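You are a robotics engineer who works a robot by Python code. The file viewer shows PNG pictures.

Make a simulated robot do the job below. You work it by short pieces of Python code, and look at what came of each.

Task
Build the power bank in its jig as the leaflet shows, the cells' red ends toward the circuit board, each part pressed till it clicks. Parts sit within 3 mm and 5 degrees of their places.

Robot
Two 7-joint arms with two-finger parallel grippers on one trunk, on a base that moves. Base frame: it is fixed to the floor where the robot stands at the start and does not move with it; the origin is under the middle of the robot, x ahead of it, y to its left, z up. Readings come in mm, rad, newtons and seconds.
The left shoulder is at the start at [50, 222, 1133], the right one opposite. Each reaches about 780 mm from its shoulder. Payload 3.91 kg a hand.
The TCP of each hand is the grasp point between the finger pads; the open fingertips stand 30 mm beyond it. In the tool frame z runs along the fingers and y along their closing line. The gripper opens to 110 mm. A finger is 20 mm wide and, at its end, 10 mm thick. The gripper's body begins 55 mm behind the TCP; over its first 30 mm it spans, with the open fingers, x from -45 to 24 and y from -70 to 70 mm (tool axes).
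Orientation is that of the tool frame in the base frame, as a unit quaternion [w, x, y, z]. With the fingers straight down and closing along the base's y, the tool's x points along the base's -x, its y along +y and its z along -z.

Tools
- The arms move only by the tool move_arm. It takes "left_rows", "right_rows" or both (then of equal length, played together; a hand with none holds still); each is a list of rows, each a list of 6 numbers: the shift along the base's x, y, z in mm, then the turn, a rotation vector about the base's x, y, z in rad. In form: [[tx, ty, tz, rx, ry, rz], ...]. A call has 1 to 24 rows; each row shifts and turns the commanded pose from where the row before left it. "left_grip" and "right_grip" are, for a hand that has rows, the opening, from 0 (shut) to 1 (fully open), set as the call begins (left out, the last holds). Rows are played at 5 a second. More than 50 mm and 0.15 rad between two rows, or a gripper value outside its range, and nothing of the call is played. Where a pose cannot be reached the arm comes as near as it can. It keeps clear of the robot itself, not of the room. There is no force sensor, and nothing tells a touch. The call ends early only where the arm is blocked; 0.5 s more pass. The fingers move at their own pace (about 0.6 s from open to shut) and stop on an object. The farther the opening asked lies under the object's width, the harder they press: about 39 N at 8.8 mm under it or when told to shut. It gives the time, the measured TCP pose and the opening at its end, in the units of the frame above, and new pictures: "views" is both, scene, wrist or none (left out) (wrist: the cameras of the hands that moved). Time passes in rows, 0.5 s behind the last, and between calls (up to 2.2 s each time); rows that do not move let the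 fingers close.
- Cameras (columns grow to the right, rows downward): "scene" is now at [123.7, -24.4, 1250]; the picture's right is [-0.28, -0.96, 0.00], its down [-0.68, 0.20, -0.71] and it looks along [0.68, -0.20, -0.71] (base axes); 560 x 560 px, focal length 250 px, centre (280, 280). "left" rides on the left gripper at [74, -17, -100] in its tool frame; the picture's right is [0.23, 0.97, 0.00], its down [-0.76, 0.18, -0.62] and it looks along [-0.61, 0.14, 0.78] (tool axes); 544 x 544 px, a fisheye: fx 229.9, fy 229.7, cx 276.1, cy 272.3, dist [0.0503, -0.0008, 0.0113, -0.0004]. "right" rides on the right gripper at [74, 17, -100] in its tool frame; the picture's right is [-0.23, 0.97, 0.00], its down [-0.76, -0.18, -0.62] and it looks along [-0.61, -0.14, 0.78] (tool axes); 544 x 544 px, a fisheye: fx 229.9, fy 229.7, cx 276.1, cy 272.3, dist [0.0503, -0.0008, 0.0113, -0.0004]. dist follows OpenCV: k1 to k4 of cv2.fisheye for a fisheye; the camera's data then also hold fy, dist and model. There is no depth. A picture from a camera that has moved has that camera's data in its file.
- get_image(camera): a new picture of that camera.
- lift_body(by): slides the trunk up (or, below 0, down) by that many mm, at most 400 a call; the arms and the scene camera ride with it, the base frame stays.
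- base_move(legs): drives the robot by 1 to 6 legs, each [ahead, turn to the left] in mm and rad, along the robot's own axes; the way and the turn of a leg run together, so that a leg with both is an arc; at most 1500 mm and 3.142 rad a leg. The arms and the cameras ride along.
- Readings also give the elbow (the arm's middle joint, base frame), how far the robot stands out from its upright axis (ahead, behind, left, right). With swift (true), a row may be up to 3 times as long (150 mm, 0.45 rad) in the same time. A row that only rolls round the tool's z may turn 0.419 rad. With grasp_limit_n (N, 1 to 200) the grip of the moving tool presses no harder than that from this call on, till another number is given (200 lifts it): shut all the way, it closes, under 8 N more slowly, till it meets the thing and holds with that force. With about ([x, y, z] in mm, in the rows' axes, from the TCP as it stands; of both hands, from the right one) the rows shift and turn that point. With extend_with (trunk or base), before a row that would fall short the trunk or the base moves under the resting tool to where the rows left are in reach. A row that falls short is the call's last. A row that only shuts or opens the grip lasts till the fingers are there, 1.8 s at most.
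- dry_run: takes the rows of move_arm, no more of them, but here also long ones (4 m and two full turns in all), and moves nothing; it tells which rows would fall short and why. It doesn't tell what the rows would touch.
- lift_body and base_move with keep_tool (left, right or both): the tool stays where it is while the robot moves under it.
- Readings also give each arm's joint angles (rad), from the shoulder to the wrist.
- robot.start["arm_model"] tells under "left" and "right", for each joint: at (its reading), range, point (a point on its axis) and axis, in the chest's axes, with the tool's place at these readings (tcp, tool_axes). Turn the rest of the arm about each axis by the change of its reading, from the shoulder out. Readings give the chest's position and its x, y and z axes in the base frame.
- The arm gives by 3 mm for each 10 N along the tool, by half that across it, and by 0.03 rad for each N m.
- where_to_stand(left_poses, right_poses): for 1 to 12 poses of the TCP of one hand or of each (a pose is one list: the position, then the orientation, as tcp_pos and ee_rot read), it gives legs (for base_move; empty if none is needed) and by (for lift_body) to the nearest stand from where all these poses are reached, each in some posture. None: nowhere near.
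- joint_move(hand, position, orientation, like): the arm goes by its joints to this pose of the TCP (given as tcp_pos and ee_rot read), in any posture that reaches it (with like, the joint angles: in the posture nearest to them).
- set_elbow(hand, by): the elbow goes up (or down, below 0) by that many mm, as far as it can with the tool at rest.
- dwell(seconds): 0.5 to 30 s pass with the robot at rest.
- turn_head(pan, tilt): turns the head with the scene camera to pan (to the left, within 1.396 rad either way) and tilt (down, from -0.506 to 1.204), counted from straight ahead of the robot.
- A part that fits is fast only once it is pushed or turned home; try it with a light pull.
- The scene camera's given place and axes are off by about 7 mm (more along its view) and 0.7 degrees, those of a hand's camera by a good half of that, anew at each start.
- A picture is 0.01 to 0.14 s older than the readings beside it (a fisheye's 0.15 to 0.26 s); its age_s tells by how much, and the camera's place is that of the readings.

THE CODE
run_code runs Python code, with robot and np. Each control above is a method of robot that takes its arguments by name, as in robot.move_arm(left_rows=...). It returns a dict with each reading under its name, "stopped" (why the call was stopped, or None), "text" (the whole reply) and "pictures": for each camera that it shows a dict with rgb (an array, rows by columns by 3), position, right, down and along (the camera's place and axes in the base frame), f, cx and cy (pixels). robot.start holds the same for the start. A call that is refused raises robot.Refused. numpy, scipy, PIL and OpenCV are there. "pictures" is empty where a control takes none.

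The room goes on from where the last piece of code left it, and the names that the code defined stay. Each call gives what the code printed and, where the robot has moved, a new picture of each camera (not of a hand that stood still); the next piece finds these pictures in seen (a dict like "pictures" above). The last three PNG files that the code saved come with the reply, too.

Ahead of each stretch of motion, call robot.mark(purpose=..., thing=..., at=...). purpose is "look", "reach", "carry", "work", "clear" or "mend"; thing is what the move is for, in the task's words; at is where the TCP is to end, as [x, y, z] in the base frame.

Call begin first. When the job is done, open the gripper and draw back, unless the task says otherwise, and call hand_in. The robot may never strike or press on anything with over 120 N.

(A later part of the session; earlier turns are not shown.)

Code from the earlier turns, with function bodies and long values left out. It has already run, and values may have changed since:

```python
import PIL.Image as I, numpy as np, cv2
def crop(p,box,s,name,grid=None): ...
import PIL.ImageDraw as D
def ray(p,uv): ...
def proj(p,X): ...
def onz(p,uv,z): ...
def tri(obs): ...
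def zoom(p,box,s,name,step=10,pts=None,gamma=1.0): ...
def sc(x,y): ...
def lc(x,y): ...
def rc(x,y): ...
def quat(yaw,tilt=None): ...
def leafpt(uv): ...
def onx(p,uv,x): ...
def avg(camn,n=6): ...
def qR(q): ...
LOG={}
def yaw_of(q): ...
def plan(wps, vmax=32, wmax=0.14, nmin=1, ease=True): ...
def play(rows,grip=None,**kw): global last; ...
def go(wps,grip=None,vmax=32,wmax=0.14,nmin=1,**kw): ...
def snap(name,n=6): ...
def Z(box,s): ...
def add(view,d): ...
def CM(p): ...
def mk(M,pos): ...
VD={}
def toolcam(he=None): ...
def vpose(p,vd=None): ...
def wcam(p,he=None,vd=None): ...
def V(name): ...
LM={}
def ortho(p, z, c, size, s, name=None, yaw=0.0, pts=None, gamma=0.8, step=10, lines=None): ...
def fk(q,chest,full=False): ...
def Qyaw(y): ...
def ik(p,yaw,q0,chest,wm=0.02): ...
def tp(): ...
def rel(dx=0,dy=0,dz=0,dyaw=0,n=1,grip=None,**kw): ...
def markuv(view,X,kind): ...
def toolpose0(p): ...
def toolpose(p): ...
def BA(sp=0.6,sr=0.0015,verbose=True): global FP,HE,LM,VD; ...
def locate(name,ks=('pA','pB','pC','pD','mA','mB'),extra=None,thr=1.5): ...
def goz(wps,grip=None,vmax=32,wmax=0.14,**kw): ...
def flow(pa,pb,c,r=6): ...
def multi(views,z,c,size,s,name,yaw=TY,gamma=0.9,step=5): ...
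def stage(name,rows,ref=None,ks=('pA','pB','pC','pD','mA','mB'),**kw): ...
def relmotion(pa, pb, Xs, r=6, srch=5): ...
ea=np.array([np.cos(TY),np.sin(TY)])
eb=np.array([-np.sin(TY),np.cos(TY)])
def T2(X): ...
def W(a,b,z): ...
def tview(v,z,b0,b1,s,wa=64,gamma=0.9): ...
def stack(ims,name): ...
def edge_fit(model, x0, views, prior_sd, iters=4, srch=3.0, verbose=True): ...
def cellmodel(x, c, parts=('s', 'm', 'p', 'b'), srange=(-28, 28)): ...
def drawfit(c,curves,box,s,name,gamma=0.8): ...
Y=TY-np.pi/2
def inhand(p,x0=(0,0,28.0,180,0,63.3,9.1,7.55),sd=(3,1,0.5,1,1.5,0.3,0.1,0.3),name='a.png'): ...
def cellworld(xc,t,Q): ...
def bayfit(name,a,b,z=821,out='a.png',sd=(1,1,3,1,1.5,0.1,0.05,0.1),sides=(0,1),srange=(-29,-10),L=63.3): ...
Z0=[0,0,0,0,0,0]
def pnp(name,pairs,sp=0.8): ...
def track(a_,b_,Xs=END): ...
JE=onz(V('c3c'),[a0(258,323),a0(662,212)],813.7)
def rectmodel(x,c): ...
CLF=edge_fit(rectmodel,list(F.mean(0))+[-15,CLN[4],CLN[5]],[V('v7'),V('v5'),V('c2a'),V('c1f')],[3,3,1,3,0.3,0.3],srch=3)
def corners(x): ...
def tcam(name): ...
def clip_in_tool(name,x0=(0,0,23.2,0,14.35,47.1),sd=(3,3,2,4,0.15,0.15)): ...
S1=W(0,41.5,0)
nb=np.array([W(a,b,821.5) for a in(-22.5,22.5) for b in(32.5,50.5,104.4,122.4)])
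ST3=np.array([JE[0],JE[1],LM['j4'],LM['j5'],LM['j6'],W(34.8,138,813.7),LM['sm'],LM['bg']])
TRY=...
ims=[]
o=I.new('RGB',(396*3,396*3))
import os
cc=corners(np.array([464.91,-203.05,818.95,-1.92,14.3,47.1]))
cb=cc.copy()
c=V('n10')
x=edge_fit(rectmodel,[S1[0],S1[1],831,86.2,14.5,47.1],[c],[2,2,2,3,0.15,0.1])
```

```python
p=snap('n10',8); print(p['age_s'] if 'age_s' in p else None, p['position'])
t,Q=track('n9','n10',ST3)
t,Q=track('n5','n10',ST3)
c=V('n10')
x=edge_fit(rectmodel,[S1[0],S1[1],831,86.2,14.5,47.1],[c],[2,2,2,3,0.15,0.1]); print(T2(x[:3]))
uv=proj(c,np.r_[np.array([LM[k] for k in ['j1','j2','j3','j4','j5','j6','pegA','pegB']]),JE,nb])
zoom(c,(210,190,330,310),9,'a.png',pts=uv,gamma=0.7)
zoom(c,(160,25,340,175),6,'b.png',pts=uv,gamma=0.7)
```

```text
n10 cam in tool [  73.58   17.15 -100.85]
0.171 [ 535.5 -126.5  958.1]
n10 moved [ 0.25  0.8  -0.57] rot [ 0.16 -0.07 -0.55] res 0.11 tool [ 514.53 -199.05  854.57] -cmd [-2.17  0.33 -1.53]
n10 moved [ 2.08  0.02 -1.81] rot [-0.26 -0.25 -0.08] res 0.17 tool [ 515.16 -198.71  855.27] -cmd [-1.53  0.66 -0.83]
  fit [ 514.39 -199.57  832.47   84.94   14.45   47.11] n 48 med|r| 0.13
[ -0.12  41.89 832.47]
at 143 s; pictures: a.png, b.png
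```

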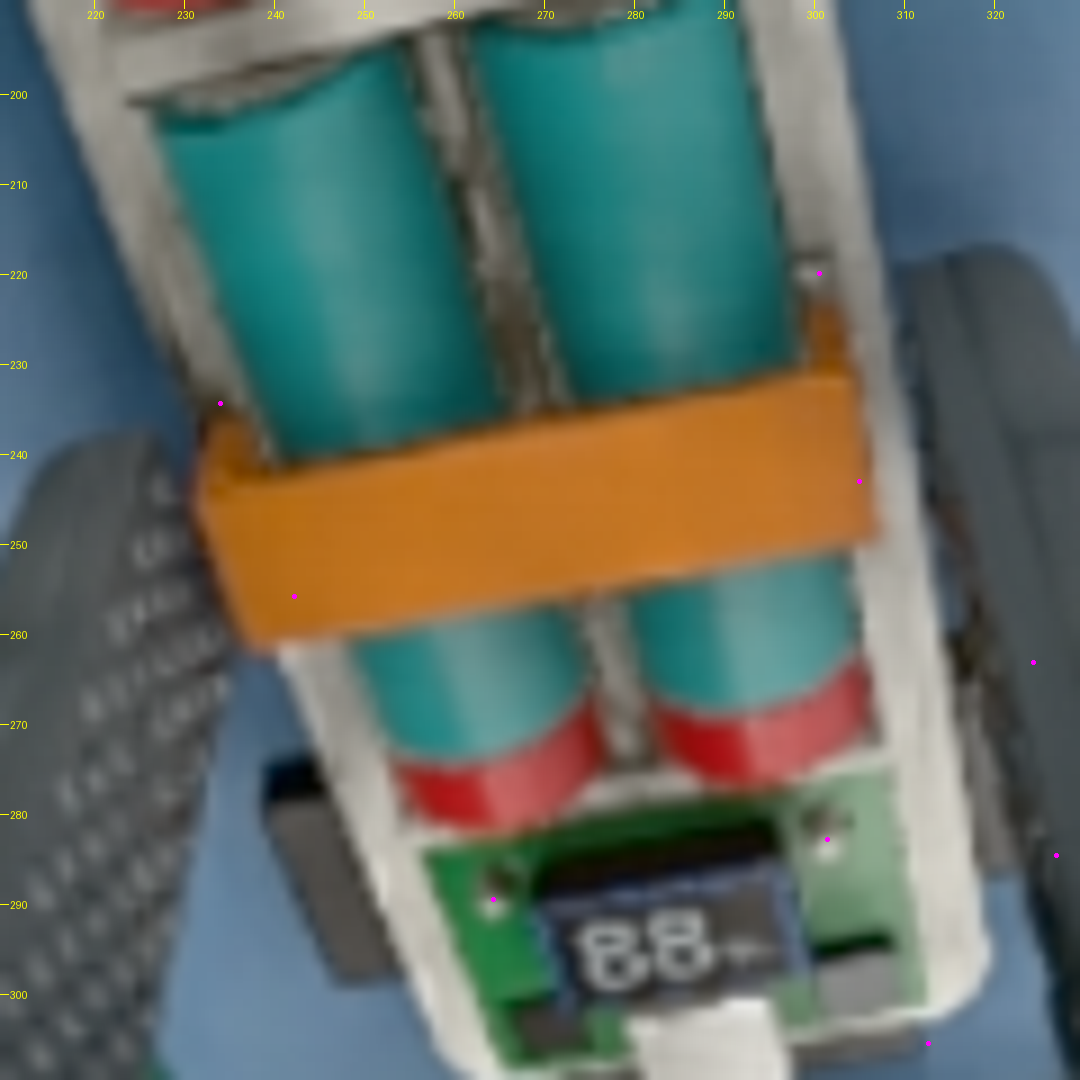

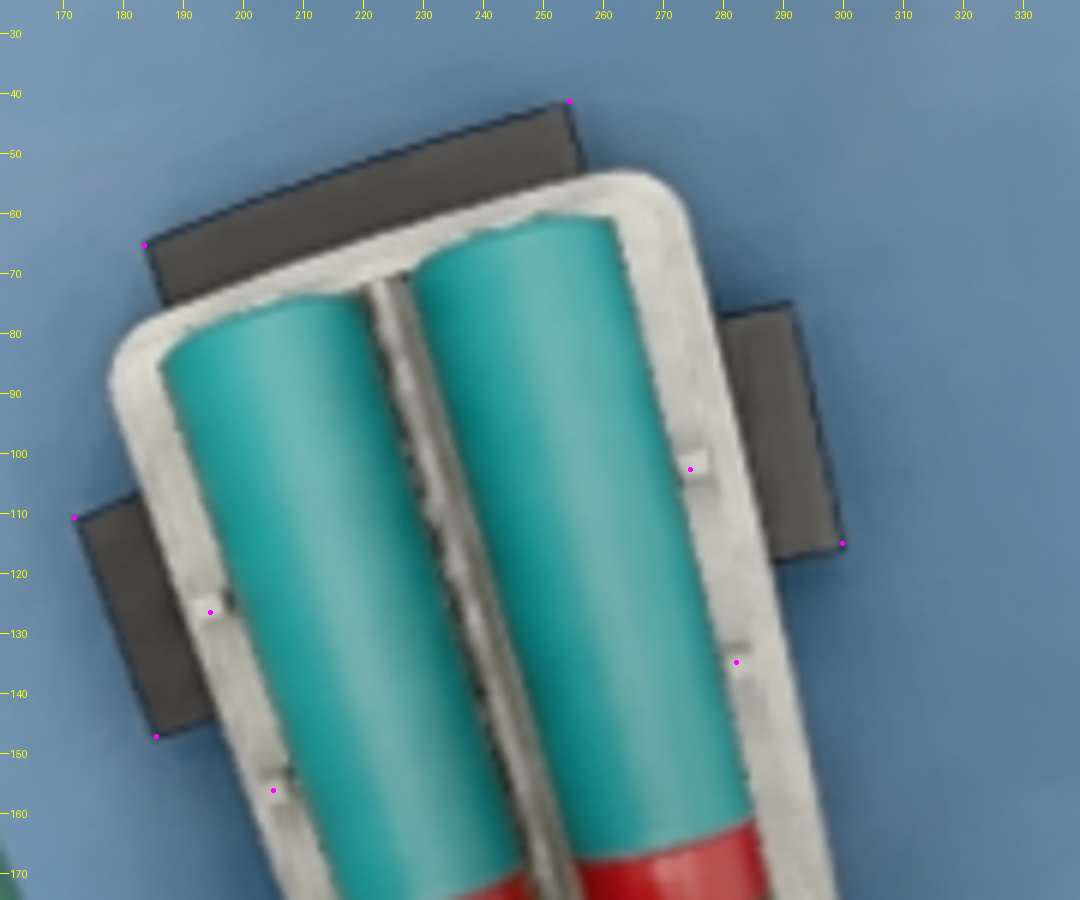

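```python
for k,p in LOG.items():
    if k[0] in 'ckn' or (k[0]=='v' and int(k[1:])>=9):
        t,Q=vpose(p,VD.get(k))
        print(k,'cmd',T2(p['cmd']),'yaw %.1f'%np.degrees(p['cyaw']),'tool',T2(t),'dz %.2f'%(t[2]-p['cmd'][2]),'raw dz %.2f'%(toolpose(dict(p,free=False))[0][2]-p['cmd'][2]),'w',p['w'],'VD' if k in VD else '')
```

```text
v9 cmd [  0.14 -12.69 856.  ] yaw -93.6 tool [  0.26 -12.66 856.83] dz 0.83 raw dz 0.18 w 40.6 VD
v10 cmd [ -0.12 -11.55 849.7 ] yaw -93.6 tool [ -0.1  -11.55 851.89] dz 2.19 raw dz 0.86 w 40.6 VD
v11 cmd [ -0.12 -11.55 845.7 ] yaw -93.6 tool [  0.25 -11.32 850.27] dz 4.57 raw dz 4.45 w 40.4 VD
v12 cmd [ -0.12 -11.55 851.9 ] yaw -93.6 tool [  0.84 -11.56 850.91] dz -0.99 raw dz 0.08 w 40.6 VD
v13 cmd [ -0.12 -11.55 872.5 ] yaw -93.6 tool [  0.52 -12.14 871.84] dz -0.66 raw dz 0.58 w 48.3 VD
v14 cmd [162.84 117.77 858.  ] yaw -11.3 tool [163.37 118.53 857.95] dz -0.05 raw dz -0.07 w 33.3 
v15 cmd [162.66 117.56 841.4 ] yaw -11.3 tool [163.06 117.85 841.46] dz 0.06 raw dz 0.09 w 21.2 
v16 cmd [  0.01  -3.93 863.  ] yaw -93.6 tool [  0.99  -3.42 863.39] dz 0.39 raw dz 0.90 w 21.2 VD
v17 cmd [ -0.37  -5.01 855.  ] yaw -93.5 tool [  0.64  -5.01 856.82] dz 1.82 raw dz 1.29 w 21.2 VD
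v18 cmd [ -0.38  -4.81 850.5 ] yaw -93.5 tool [  0.39  -4.93 856.13] dz 5.63 raw dz 5.63 w 21.2 VD
v19 cmd [ -0.4   -4.51 848.  ] yaw -93.5 tool [  0.4   -4.85 856.21] dz 8.21 raw dz 8.10 w 21.2 VD
v20 cmd [ -0.4   -4.51 858.3 ] yaw -93.5 tool [ -0.18  -4.75 857.42] dz -0.88 raw dz 0.68 w 21.2 VD
v21 cmd [ -0.4   -4.51 860.9 ] yaw -93.5 tool [  0.02  -4.51 860.66] dz -0.24 raw dz 0.26 w 21.2 VD
v22 cmd [ -0.4   -4.51 862.9 ] yaw -93.5 tool [  0.41  -4.49 863.95] dz 1.05 raw dz 0.17 w 21.2 VD
v23 cmd [ -0.68  -4.93 857.4 ] yaw -93.5 tool [  0.32  -4.69 858.51] dz 1.11 raw dz -0.75 w 21.2 VD
v24 cmd [ -0.68  -4.93 855.9 ] yaw -93.5 tool [  0.24  -4.67 857.31] dz 1.41 raw dz 0.70 w 21.2 VD
v25 cmd [ -0.68  -4.93 854.4 ] yaw -93.5 tool [  0.07  -4.58 856.53] dz 2.13 raw dz 1.99 w 21.2 VD
v26 cmd [ -0.68  -4.93 852.4 ] yaw -93.5 tool [ -0.26  -4.49 856.11] dz 3.71 raw dz 3.60 w 21.3 VD
v27 cmd [ -0.68  -4.93 848.4 ] yaw -93.5 tool [ -0.32  -4.45 855.91] dz 7.51 raw dz 7.91 w 21.3 VD
v28 cmd [ -0.68  -4.93 858.8 ] yaw -93.5 tool [ -0.55  -4.52 856.7 ] dz -2.10 raw dz -0.81 w 20.9 VD
v29 cmd [ -0.68  -4.93 879.5 ] yaw -93.5 tool [ -0.56  -4.64 879.32] dz -0.18 raw dz -0.59 w 33.3 VD
c1a cmd [ 99.02  84.19 845.  ] yaw -3.8 tool [ 98.95  84.44 844.66] dz -0.34 raw dz -0.51 w 17.3 
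c1b cmd [ 10.6   41.96 864.  ] yaw -93.8 tool [ 10.53  42.26 864.77] dz 0.77 raw dz -0.51 w 17.3 VD
c1c cmd [ 11.31  41.86 857.  ] yaw -93.8 tool [ 11.09  41.61 856.66] dz -0.34 raw dz -0.43 w 17.3 VD
c1d cmd [ 11.49  42.17 852.5 ] yaw -93.8 tool [ 11.13  42.05 852.45] dz -0.05 raw dz 0.26 w 17.3 VD
c1e cmd [ 11.49  42.17 863.  ] yaw -93.8 tool [ 11.49  42.02 860.27] dz -2.73 raw dz -0.09 w 24.4 VD
c1f cmd [ 11.49  42.17 863.  ] yaw -93.8 tool [ 11.84  42.63 862.48] dz -0.52 raw dz -0.23 w 24.4 VD
c1g cmd [ 11.49  42.17 862.  ] yaw -93.8 tool [ 11.73  42.31 863.66] dz 1.66 raw dz 1.95 w 0.4 VD
c1h cmd [ 11.49  42.17 860.  ] yaw -93.8 tool [ 12.12  42.2  863.  ] dz 3.00 raw dz 3.24 w 0.4 VD
c1i cmd [ 11.49  42.17 857.5 ] yaw -93.8 tool [ 12.12  42.23 860.27] dz 2.77 raw dz 2.22 w 0.4 VD
c1j cmd [ 11.49  42.17 853.5 ] yaw -93.8 tool [ 12.56  42.47 858.1 ] dz 4.60 raw dz 5.63 w 0.4 VD
c1k cmd [ 11.49  42.17 850.5 ] yaw -93.8 tool [ 12.6   42.44 857.58] dz 7.08 raw dz 7.18 w 0.4 VD
c1l cmd [ 10.99  42.14 852.3 ] yaw -93.8 tool [ 11.43  41.77 852.65] dz 0.35 raw dz 1.08 w 15.5 VD
c1m cmd [ 10.99  42.14 855.1 ] yaw -93.8 tool [ 11.41  42.07 857.32] dz 2.22 raw dz 2.76 w 0.1 VD
c2a cmd [ 99.85 124.73 860.  ] yaw -183.8 tool [ 99.97 123.99 859.83] dz -0.17 raw dz -0.26 w 30.1 
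c2b cmd [ 99.85 124.73 845.5 ] yaw -183.8 tool [ 99.93 123.78 845.81] dz 0.31 raw dz 0.31 w 17.3 
c2c cmd [-11.5   41.98 866.  ] yaw -93.8 tool [-11.64  43.22 864.45] dz -1.55 raw dz -0.89 w 17.3 VD
c2d cmd [-11.03  40.96 860.  ] yaw -93.8 tool [-11.27  41.24 859.09] dz -0.91 raw dz -0.93 w 17.3 VD
c2e cmd [-10.99  41.86 858.8 ] yaw -93.8 tool [-11.68  41.62 857.18] dz -1.62 raw dz -0.37 w 17.3 VD
c2f cmd [-10.62  42.39 867.8 ] yaw -93.8 tool [-11.11  41.32 865.72] dz -2.08 raw dz -1.32 w 26.4 VD
c2g cmd [-10.62  42.39 865.3 ] yaw -93.8 tool [-11.24  41.37 864.63] dz -0.67 raw dz 0.33 w 0.1 VD
c2h cmd [-10.2   43.62 857.8 ] yaw -93.8 tool [-11.2   42.77 857.35] dz -0.45 raw dz 0.71 w 0.1 VD
c2i cmd [-10.2   43.62 852.8 ] yaw -93.8 tool [-11.24  42.82 856.96] dz 4.16 raw dz 5.19 w 0.1 VD
c2j cmd [-10.2   43.62 874.8 ] yaw -93.8 tool [-11.36  42.63 873.13] dz -1.67 raw dz -0.40 w 30.2 VD
c3b cmd [100.09 165.04 845.5 ] yaw -183.8 tool [100.83 163.56 845.5 ] dz 0.00 raw dz 0.00 w 17.6 
c3c cmd [ 11.2  114.67 866.  ] yaw -93.8 tool [ 10.88 115.53 864.87] dz -1.13 raw dz -1.06 w 17.6 VD
c3d cmd [ 11.94 114.02 860.  ] yaw -93.8 tool [ 12.55 114.6  859.57] dz -0.43 raw dz -1.88 w 17.6 VD
c3e cmd [ 11.29 114.08 853.5 ] yaw -93.8 tool [ 11.43 115.3  854.5 ] dz 1.00 raw dz -0.33 w 17.6 VD
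c3f cmd [ 11.29 114.08 867.5 ] yaw -93.8 tool [ 11.54 115.42 867.23] dz -0.27 raw dz -0.10 w 26.1 VD
c3g cmd [ 11.29 114.08 860.5 ] yaw -93.8 tool [ 17.65 109.94 848.79] dz -11.71 raw dz 2.67 w 0.0 VD
c3h cmd [ 11.29 114.08 858.  ] yaw -93.8 tool [ 13.63 113.76 858.84] dz 0.84 raw dz 1.94 w 0.0 VD
c3i cmd [ 11.29 114.08 856.  ] yaw -93.8 tool [ 12.47 114.99 859.16] dz 3.16 raw dz 3.23 w 0.0 VD
c3j cmd [ 11.29 114.08 851.  ] yaw -93.8 tool [ 12.61 114.65 857.77] dz 6.77 raw dz 6.66 w 0.0 VD
c4b cmd [ 98.88 204.64 845.5 ] yaw -3.8 tool [ 97.52 204.33 845.79] dz 0.29 raw dz 0.29 w 17.2 
c4c cmd [-11.   114.25 865.  ] yaw -93.8 tool [-11.98 114.3  863.69] dz -1.31 raw dz -0.93 w 17.2 VD
c4d cmd [-10.15 115.01 859.  ] yaw -93.8 tool [-11.23 115.75 858.6 ] dz -0.40 raw dz -0.49 w 17.2 VD
c4e cmd [-10.09 114.11 859.  ] yaw -93.8 tool [-11.5  115.39 857.56] dz -1.44 raw dz -1.15 w 17.2 VD
c4f cmd [-10.09 114.11 868.  ] yaw -93.8 tool [-12.38 115.22 866.64] dz -1.36 raw dz -0.31 w 27.3 VD
c4g cmd [ -9.59 114.14 861.  ] yaw -93.8 tool [-11.2  115.98 861.3 ] dz 0.30 raw dz 0.58 w 0.3 VD
c4h cmd [ -9.59 114.14 857.8 ] yaw -93.8 tool [-10.96 115.57 859.5 ] dz 1.70 raw dz 1.57 w 0.3 VD
c4i cmd [ -9.59 114.14 850.8 ] yaw -93.8 tool [-10.8  115.8  858.02] dz 7.22 raw dz 7.33 w 0.3 VD
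k1 cmd [-10.4   42.05 856.6 ] yaw -93.8 tool [-12.51  41.47 858.98] dz 2.38 raw dz 2.38 w 0.3 
k2 cmd [ -8.2   42.06 856.6 ] yaw -93.8 tool [-10.62  41.89 858.41] dz 1.81 raw dz 1.81 w 0.3 
n1 cmd [-49.37  35.1  860.  ] yaw -181.7 tool [-50.11  34.22 859.19] dz -0.81 raw dz -0.58 w 57.1 VD
n2 cmd [-48.72  35.95 842.7 ] yaw -181.7 tool [-49.37  35.36 842.13] dz -0.57 raw dz -0.65 w 57.1 VD
n3 cmd [-48.72  35.95 842.7 ] yaw -181.7 tool [-49.94  34.68 841.86] dz -0.84 raw dz -0.84 w 46.6 
n4 cmd [  1.03  41.07 865.  ] yaw -93.8 tool [  0.13  41.28 864.76] dz -0.24 raw dz -0.33 w 46.6 VD
n5 cmd [  1.18  42.07 857.  ] yaw -93.1 tool [ -1.32  42.49 857.08] dz 0.08 raw dz -0.25 w 46.6 VD
n6 cmd [  2.98  42.07 855.5 ] yaw -92.9 tool [  0.99  42.63 855.89] dz 0.39 raw dz 0.33 w 46.6 VD
n7 cmd [  2.58  42.07 852.3 ] yaw -92.9 tool [  0.77  41.64 853.92] dz 1.62 raw dz 1.39 w 46.6 VD
n8 cmd [  2.37  42.15 846.3 ] yaw -92.9 tool [  0.04  41.84 852.92] dz 6.62 raw dz 6.79 w 46.6 VD
n9 cmd [  2.08  42.03 855.1 ] yaw -92.9 tool [ -0.18  41.7  855.14] dz 0.04 raw dz 0.33 w 46.6 VD
n10 cmd [  2.17  42.24 856.1 ] yaw -93.3 tool [  0.59  42.8  855.27] dz -0.83 raw dz 0.90 w 52.3 VD
at 143 s; pictures: none, as the robot has not moved
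```

```python
play([[-0.4,-0.3,2.4,0,0,np.radians(-0.3)],Z0])
p=snap('n11'); t,Q=track('n5','n11',ST3); print(T2(t))
print(clip_in_tool('n11',x0=(-0.5,0,25,0,14.35,47.1)))
play([Z0],grip=0.0,grasp_limit_n=28)
```

```text
t 144.0 cmd [ 516.3  -199.67  858.5 ] -93.55 meas [ 514.  -199.3  859.1] d [-2.3   0.37  0.6 ] yaw -93.32 zaxis [0.0028, -0.0001] w 52.3 q [1.655, 0.962, -1.988, 2.224, -1.752, 1.267, -0.234]
n11 cam in tool [ 72.46  18.11 -99.14]
n11 moved [ 1.6  -0.8   0.69] rot [-0.23 -0.27 -0.08] res 0.28 tool [ 514.67 -199.55  857.77] -cmd [-1.63  0.12 -0.73]
[  0.16  41.93 857.77]
  fit [ 0.02 -0.18 25.4   1.3  14.46 47.07] n 48 med|r| 0.11
[ 0.02 -0.18 25.4   1.3  14.46 47.07]
t 144.8 cmd [ 516.3  -199.67  858.5 ] -93.55 meas [ 514.1 -199.2  859.3] d [-2.2   0.47  0.8 ] yaw -93.73 zaxis [0.0042, -0.0016] w 46.5 q [1.653, 0.962, -1.986, 2.224, -1.752, 1.267, -0.225]
at 145 s; pictures: scene, right
```

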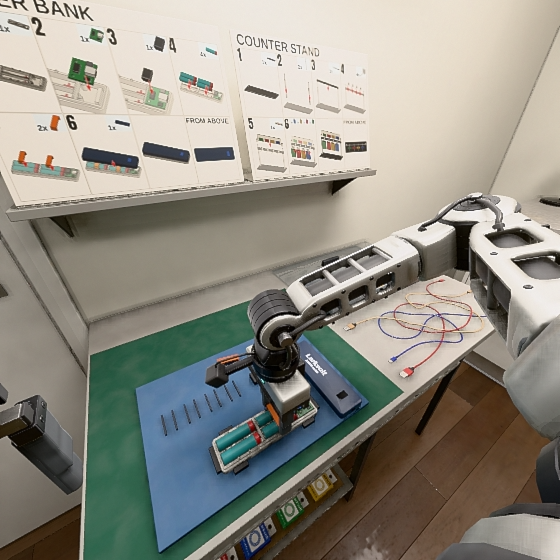

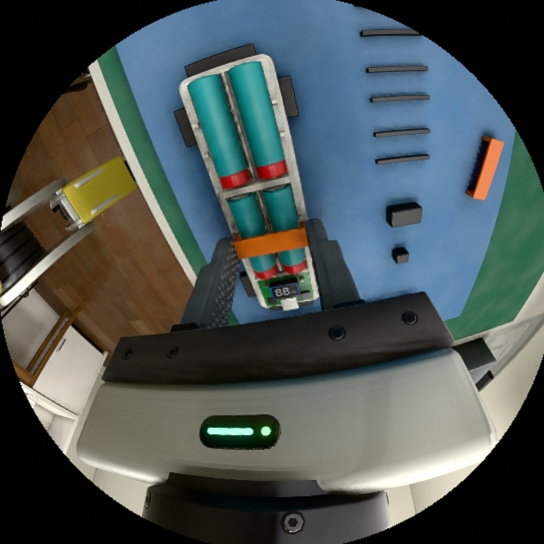

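```python
p=snap('n12'); t,Q=track('n5','n12',ST3); print(T2(t))
print(clip_in_tool('n12',x0=(-0.5,0,25,0,14.35,47.1)))
a=zoom(V('n11'),(220,205,320,268),10,'a.png',gamma=0.7); b=zoom(V('n12'),(220,205,320,268),10,'a.png',gamma=0.7)
o=I.new('RGB',(1000,1260)); o.paste(a,(0,0)); o.paste(b,(0,630)); o.save('a.png')
```

```text
n12 cam in tool [ 72.5   18.44 -99.41]
n12 moved [ 1.9  -0.3   1.49] rot [-0.39 -0.22 -0.56] res 0.35 tool [ 515.   -198.95  858.58] -cmd [-1.3   0.72  0.08]
[  0.45  42.55 858.58]
  fit [-0.65 -0.18 26.35  0.61 14.56 47.06] n 48 med|r| 0.11
[-0.65 -0.18 26.35  0.61 14.56 47.06]
at 145 s; pictures: a.png
```

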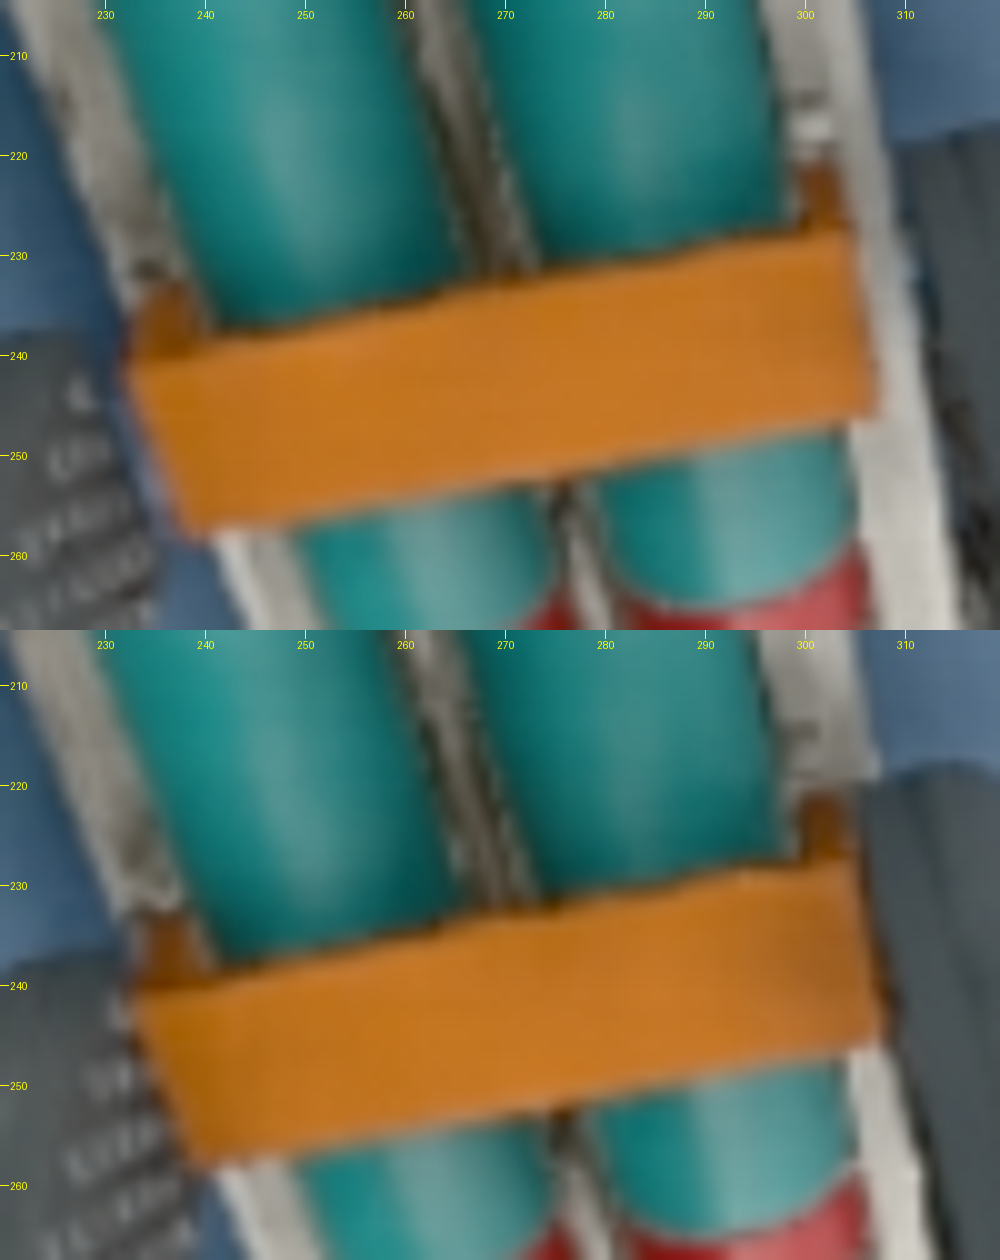

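```python
import cv2
def feats(name):
    c=V(name); g=np.array(c['rgb'],np.float32).mean(-1)
    P=cv2.goodFeaturesToTrack(g,200,0.02,6,blockSize=5).reshape(-1,2).astype(float)
    X=onz(c,P,813.0); T=np.array([T2(x) for x in X])
    stat=((T[:,0]>70)&(T[:,0]<135)&(T[:,1]>-10)&(T[:,1]<200))&(np.hypot(P[:,0]-276,P[:,1]-272)<245)
    Xs=X[stat]; Ts=T[stat]
    big=Ts[:,1]<50; Xs[big]=onz(c,P[stat][big],815.0); Xs[~big]=onz(c,P[stat][~big],811.0)
    return Xs
FS=np.r_[feats('n5'),ST3[:6],[W(-35,8,813.7),W(-35,-16,813.7)]]
print(len(FS))
for k in ['n4','n6','n7','n8','n9','n10','n11','n12']:
    keep=VD.get(k)
    t,Q=track('n5',k,FS)
    d,rot,e=relmotion(LOG['n5'],LOG[k],TRY,r=5,srch=8)
    print('    ',T2(t),'tray-based dz %.2f'%d[2],'res %.2f'%e)
    if k=='n4': VD[k]=keep
```

```text
25
n4 moved [ 1.23 -1.29  7.85] rot [-0.05 -0.1  -0.82] res 0.12 tool [ 514.4  -200.16  864.94] -cmd [-1.08  0.31 -0.06]
     [ -0.07  41.31 864.94] tray-based dz 7.64 res 0.10
n6 moved [ 2.42  0.04 -1.05] rot [-0.03 -0.01 -0.07] res 0.08 tool [ 515.65 -198.83  856.03] -cmd [-1.85  0.77  0.53]
     [  1.09  42.71 856.03] tray-based dz -1.17 res 0.15
n7 moved [ 2.06 -0.92 -3.05] rot [ 0.02  0.06 -0.04] res 0.07 tool [ 515.33 -199.82  854.03] -cmd [-1.77 -0.25  1.73]
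     [  0.84  41.7  854.03] tray-based dz -3.23 res 0.16
n8 moved [ 1.66 -0.77 -3.76] rot [-0.31 -0.13  0.45] res 0.08 tool [ 514.82 -199.47  853.33] -cmd [-2.08  0.    7.03]
     [  0.3   42.02 853.33] tray-based dz -3.79 res 0.16
n9 moved [ 1.72 -0.74 -1.48] rot [-0.33 -0.38  0.44] res 0.09 tool [ 514.72 -199.43  855.6 ] -cmd [-1.88  0.14  0.5 ]
     [  0.2   42.05 855.6 ] tray-based dz -1.64 res 0.17
n10 moved [ 2.12  0.03 -1.78] rot [-0.25 -0.33 -0.05] res 0.09 tool [ 515.15 -198.71  855.3 ] -cmd [-1.55  0.67 -0.8 ]
     [  0.58  42.8  855.3 ] tray-based dz -2.11 res 0.14
n11 moved [ 1.58 -0.78  0.72] rot [-0.26 -0.36 -0.08] res 0.07 tool [ 514.6  -199.51  857.8 ] -cmd [-1.69  0.16 -0.7 ]
     [  0.09  41.96 857.8 ] tray-based dz 0.55 res 0.11
n12 moved [ 1.82 -0.32  1.3 ] rot [-0.25 -0.41 -0.59] res 0.09 tool [ 514.81 -199.06  858.39] -cmd [-1.49  0.62 -0.11]
     [  0.26  42.43 858.39] tray-based dz 1.17 res 0.14
at 145 s; pictures: none, as the robot has not moved
```

```python
robot.mark(purpose='mend',thing='first clip',at=[float(S1[0]),float(S1[1]),859])
play([[0,0,6,0,0,0],[0,0,6,0,0,np.radians(1.0)],Z0,[0,0,-6,0,0,0],[0,0,-4.3,0,0,0],Z0],grip=0.0,grasp_limit_n=38)
```

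```text
t 146.2 cmd [ 516.3  -199.67  860.2 ] -92.55 meas [ 514.2 -201.   860.1] d [-2.1  -1.33 -0.1 ] yaw -92.68 zaxis [0.0014, 0.0014] w 46.2 q [1.723, 0.958, -2.026, 2.231, -1.71, 1.255, -0.246]
at 146 s; pictures: scene
```

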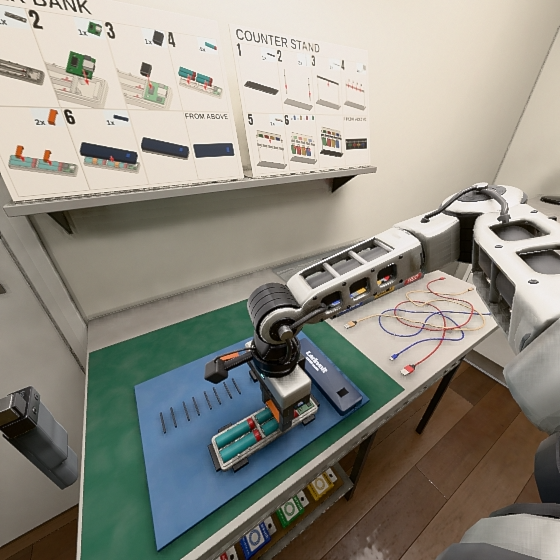

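```python
def rep(k,prev='n5',F=None,zt=26.0):
    t,Q=track(prev,k,FS if F is None else F)
    x=clip_in_tool(k,sd=(3,3,0.01,4,0.15,0.15),x0=(0,0,zt,0,14.35,47.1))
    ty=np.degrees(np.arctan2(-Q[0,1],Q[1,1]))
    print('tool',T2(t),'clip top centre',T2(t+Q@x[:3]),'rel yaw %.2f'%(ty-x[3]+93.78)); return t,Q
p=snap('n13',10); rep('n13')
c=V('n13')
nbc=np.array([W(a,b,822) for a in(-23.9,-21.1,21.1,23.9) for b in(49.55,52.25)])
zoom(c,(220,205,320,268),11,'a.png',gamma=0.7)
zoom(c,(220,205,320,268),11,'b.png',gamma=0.7,pts=proj(c,nbc))
```

```text
n13 cam in tool [  73.29   18.74 -100.77]
n13 moved [ 2.23 -0.64  2.84] rot [-0.27 -0.23  0.41] res 0.1 tool [ 515.33 -199.37  859.92] -cmd [-0.97  0.31 -0.28]
  fit [-0.44 -0.1  26.    0.49 14.48 46.71] n 48 med|r| 0.13
tool [  0.8   42.16 859.92] clip top centre [  0.8   41.61 833.93] rel yaw 0.20
at 146 s; pictures: a.png, b.png
```

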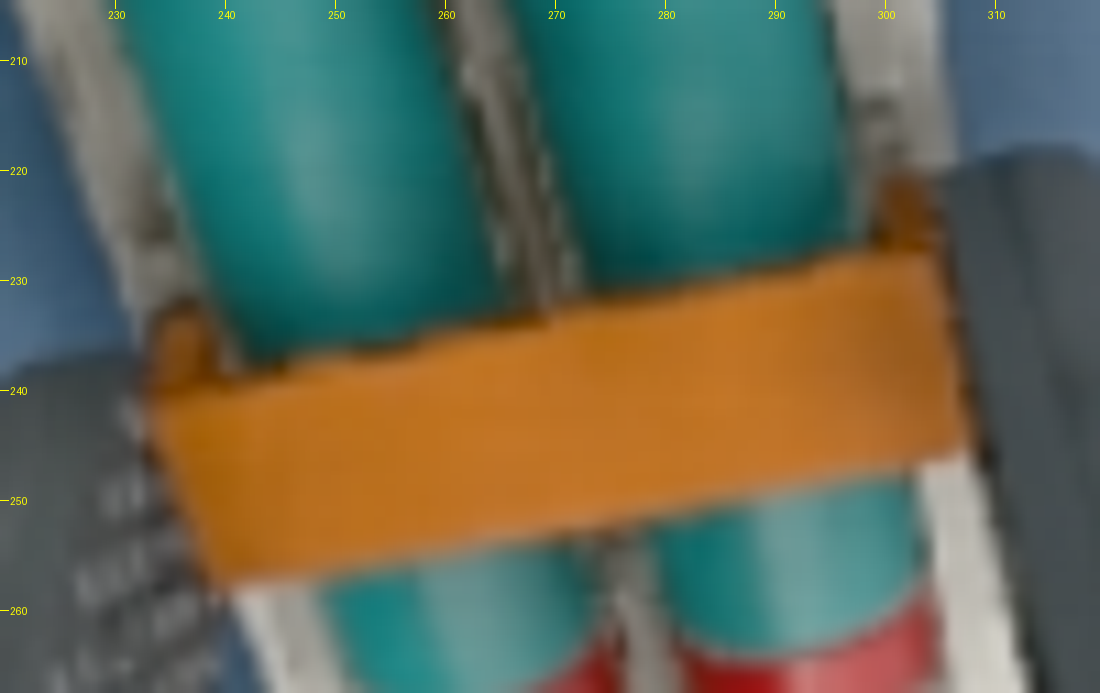

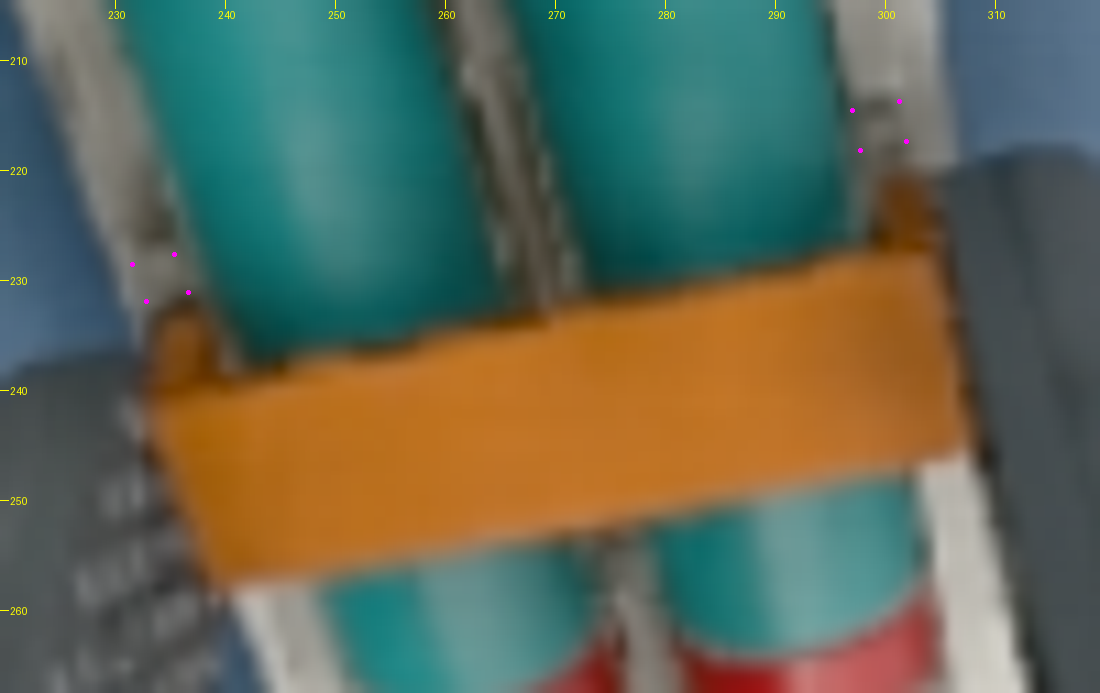

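```python
d=-0.6*ea+0.3*eb
play([[d[0],d[1],-1.0,0,0,0],[0,0,-2.0,0,0,0],Z0,Z0])
p=snap('n14',10); rep('n14')
zoom(V('n14'),(220,205,320,268),11,'a.png',gamma=0.7)
```

```text
t 147.1 cmd [ 515.72 -199.34  857.2 ] -92.55 meas [ 513.6 -200.5  859.1] d [-2.12 -1.16  1.9 ] yaw -92.68 zaxis [0.0028, -0.0001] w 46.2 q [1.716, 0.956, -2.028, 2.231, -1.719, 1.251, -0.243]
n14 cam in tool [ 72.99  19.59 -99.04]
n14 moved [ 2.06 -0.51  0.94] rot [-0.23 -0.41  0.39] res 0.08 tool [ 515.05 -199.26  858.02] -cmd [-0.67  0.08  0.82]
  fit [-0.45 -0.13 26.    0.59 14.39 46.74] n 48 med|r| 0.14
tool [  0.52  42.25 858.02] clip top centre [  0.56  41.72 832.02] rel yaw 0.07
at 147 s; pictures: scene, a.png
```

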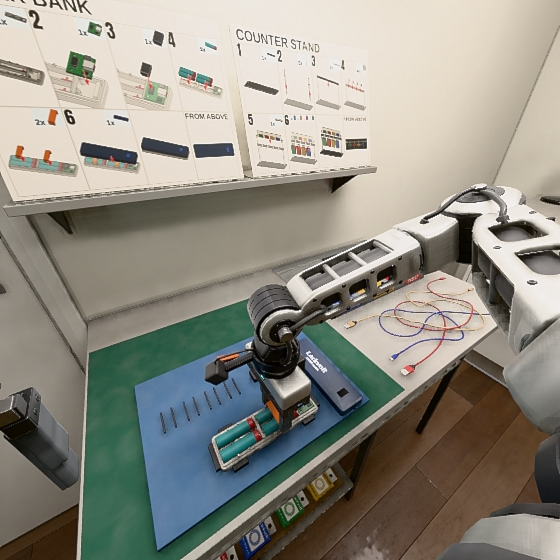

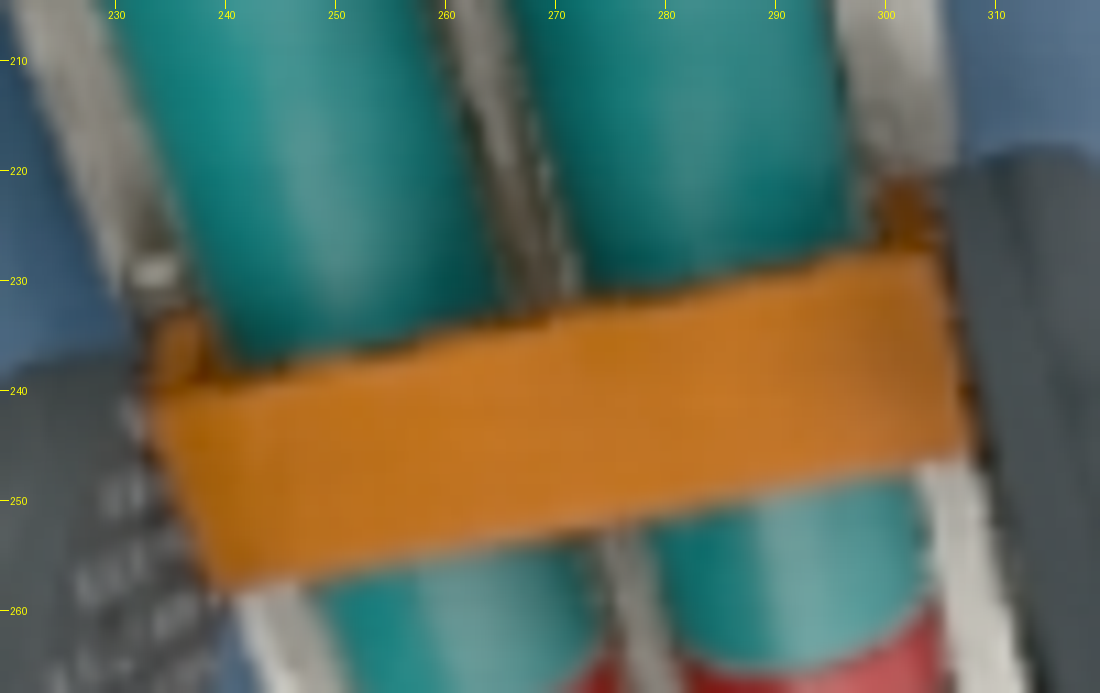

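```python
robot.mark(purpose='work',thing='first clip',at=[float(S1[0]),float(S1[1]),856])
play([[-0.1,0,-3.5,0,0,0],[0,0,-3.5,0,0,0],[0,0,-3.0,0,0,0],Z0,Z0])
p=snap('n15',10); rep('n15')
zoom(V('n15'),(220,205,320,268),11,'a.png',gamma=0.7)
```

```text
t 148.2 cmd [ 515.62 -199.34  847.2 ] -92.55 meas [ 514.1 -198.9  857.1] d [-1.52  0.44  9.9 ] yaw -92.75 zaxis [0.0056, -0.003] w 46.2 q [1.709, 0.953, -2.028, 2.229, -1.726, 1.253, -0.241]
n15 cam in tool [  71.76   18.23 -100.69]
n15 moved [ 1.44 -0.29 -0.05] rot [-0.41 -0.48  0.43] res 0.08 tool [ 514.38 -198.94  857.04] -cmd [-1.24  0.39  9.84]
  fit [-0.47 -0.12 26.    0.55 14.44 46.74] n 48 med|r| 0.13
tool [ -0.17  42.52 857.04] clip top centre [ -0.07  41.89 831.04] rel yaw 0.15
at 148 s; pictures: scene, a.png
```

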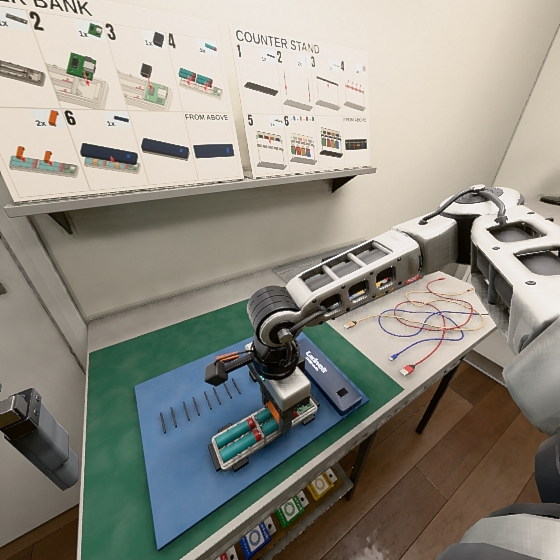

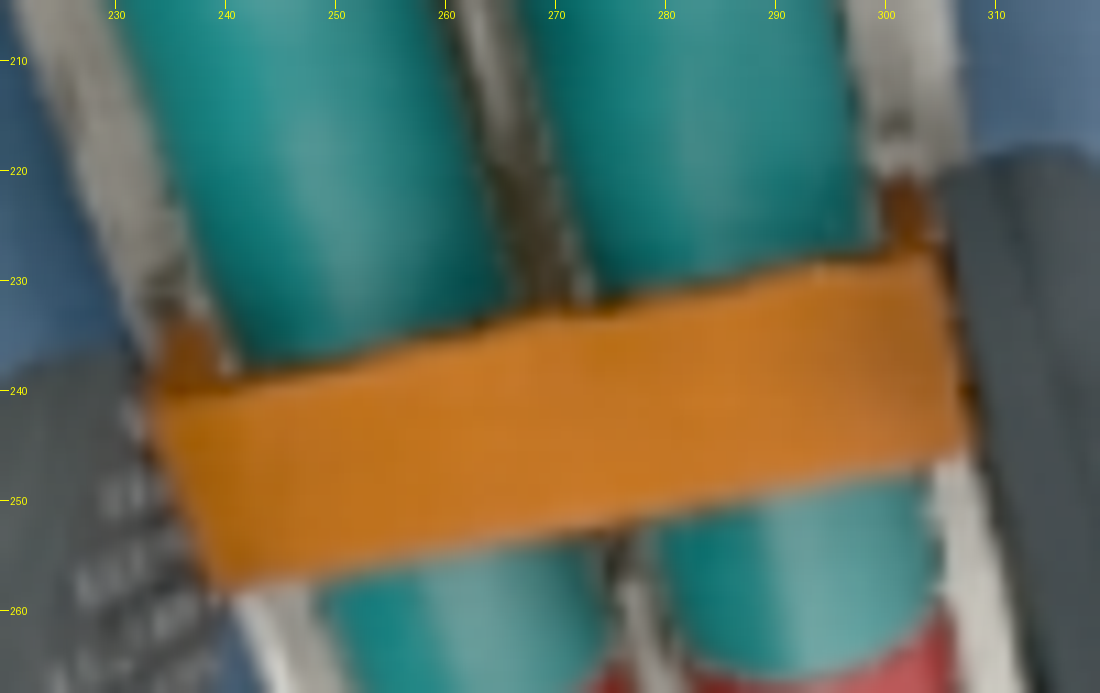

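```python
play([[0,0,5,0,0,0],[0,0,5,0,0,0],[0,0,2.4,0,0,0],Z0,Z0])
p=snap('n16',10); rep('n16')
print('hand vs tray',relmotion(LOG['n15'],LOG['n16'],TRY,r=5))
print('hand vs jig',relmotion(LOG['n15'],LOG['n16'],FS,r=5))
zoom(V('n16'),(220,205,320,268),11,'a.png',gamma=0.7)
```

```text
t 149.3 cmd [ 515.62 -199.34  859.6 ] -92.55 meas [ 512.3 -200.1  858.2] d [-3.32 -0.76 -1.4 ] yaw -92.75 zaxis [0.0028, -0.0001] w 46.2 q [1.712, 0.962, -2.023, 2.236, -1.719, 1.257, -0.243]
n16 cam in tool [  72.7    19.21 -100.64]
n16 moved [ 0.58 -0.97  1.04] rot [-0.12 -0.42  0.43] res 0.09 tool [ 513.56 -199.79  858.12] -cmd [-2.06 -0.46 -1.48]
  fit [-0.49 -0.13 26.    0.62 14.4  46.75] n 48 med|r| 0.11
tool [ -0.94  41.61 858.12] clip top centre [ -0.89  41.1  832.12] rel yaw 0.09
hand vs tray (array([-0.04, -0.04,  0.  ]), array([ 0.22,  0.43, -0.05]), np.float64(0.06429862049938058))
hand vs jig (array([-0.86, -0.65,  1.2 ]), array([ 0.25,  0.15, -0.01]), np.float64(0.11520835219997258))
at 149 s; pictures: scene, a.png
```

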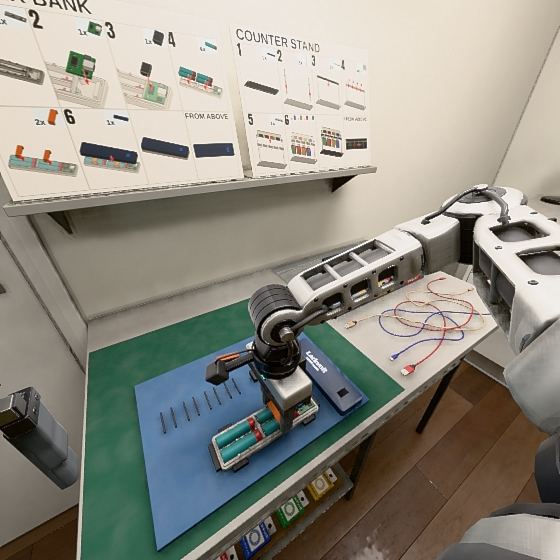

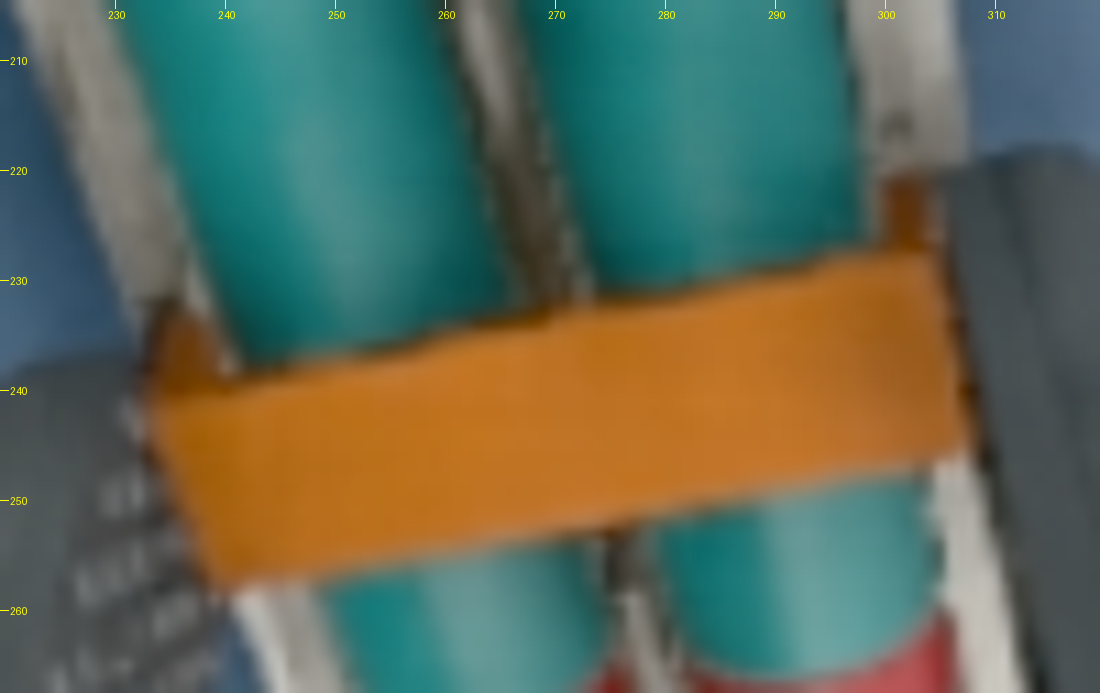

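```python
play([[0.9,0.5,-2.4,0,0,0]])
yf=np.radians(CLF[3])
robot.mark(purpose='reach',thing='second clip',at=[687.3,-188.8,844])
rows,_=plan([[517,-199,878,Y+0.03],[560,-197,892,Y+0.4],[670,-190,882,yf-0.1],[687.8,-188.8,860,yf]],vmax=36)
play([Z0]+rows+[Z0],grip=57/110)
```

```text
t 149.8 cmd [ 516.52 -198.84  857.2 ] -92.55 meas [ 513.7 -199.2  856. ] d [-2.82 -0.36 -1.2 ] yaw -92.75 zaxis [0.0056, -0.003] w 46.2 q [1.709, 0.955, -2.025, 2.231, -1.724, 1.255, -0.239]
t 153.2 cmd [ 687.8 -188.8  860. ] -16.34 meas [ 685.6 -189.8  859.4] d [-2.2 -1.  -0.6] yaw -16.21 zaxis [-0.0023, -0.0017] w 57.3 q [1.611, 0.618, -1.887, 1.463, -1.504, 1.288, -2.028]
at 153 s; pictures: scene, right
```

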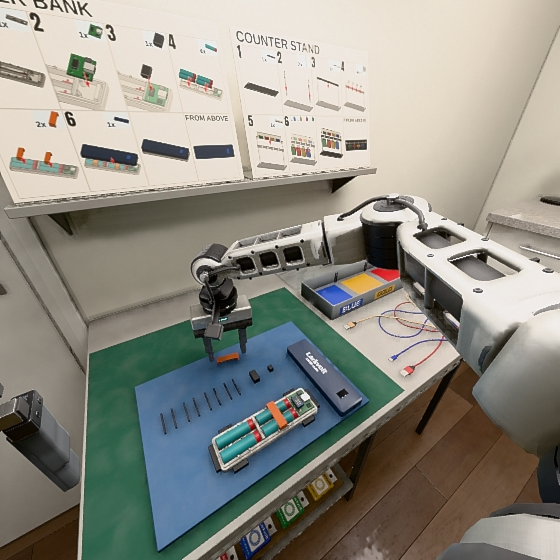

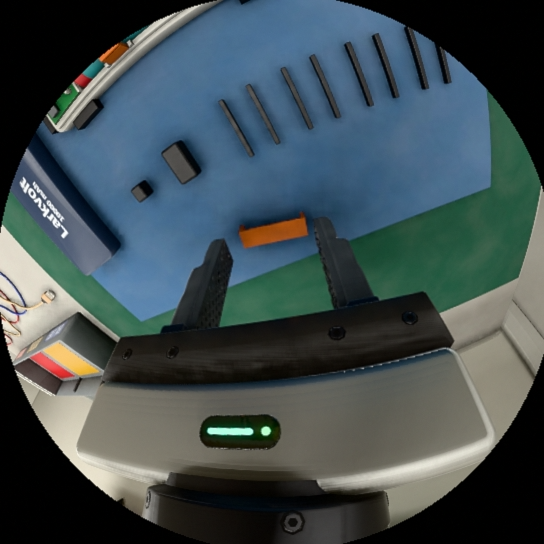

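```python
p=snap('f1',8); p['free']=True
t,Q=toolpose(p); print(t)
x=clip_in_tool('f1',x0=(0,0,41,0,14.35,47.1),sd=(4,4,3,4,0.15,0.1))
print('world',t+Q@x[:3])
c=V('f1')
x2=edge_fit(rectmodel,CLF,[c],[3,3,0.01,3,1,1])
x3=edge_fit(rectmodel,CLF,[c,V('n4'),V('n5')],[3,3,2,3,1,1])
uv=proj(c,np.array([LM['sm'],LM['bg']]))
cc=corners(x2); cb=cc.copy(); cb[:,2]=808
zoom(c,(210,190,330,270),9,'a.png',gamma=0.7,pts=proj(c,np.r_[cc,cb]))
zoom(c,(100,0,460,300),3,'b.png',gamma=0.7,pts=uv,step=20)
```

```text
f1 cam in tool [  72.78   16.67 -100.91]
[ 686.37 -189.46  859.49]
  fit [-1.36  1.37 41.24  0.3  14.47 47.09] n 48 med|r| 0.09
world [ 688.01 -188.56  818.25]
  fit [ 687.94 -188.52  818.38  -16.56   14.49   47.03] n 48 med|r| 0.08
  fit [ 687.32 -189.01  819.21  -16.67   14.66   47.09] n 144 med|r| 0.16
at 153 s; pictures: a.png, b.png
```

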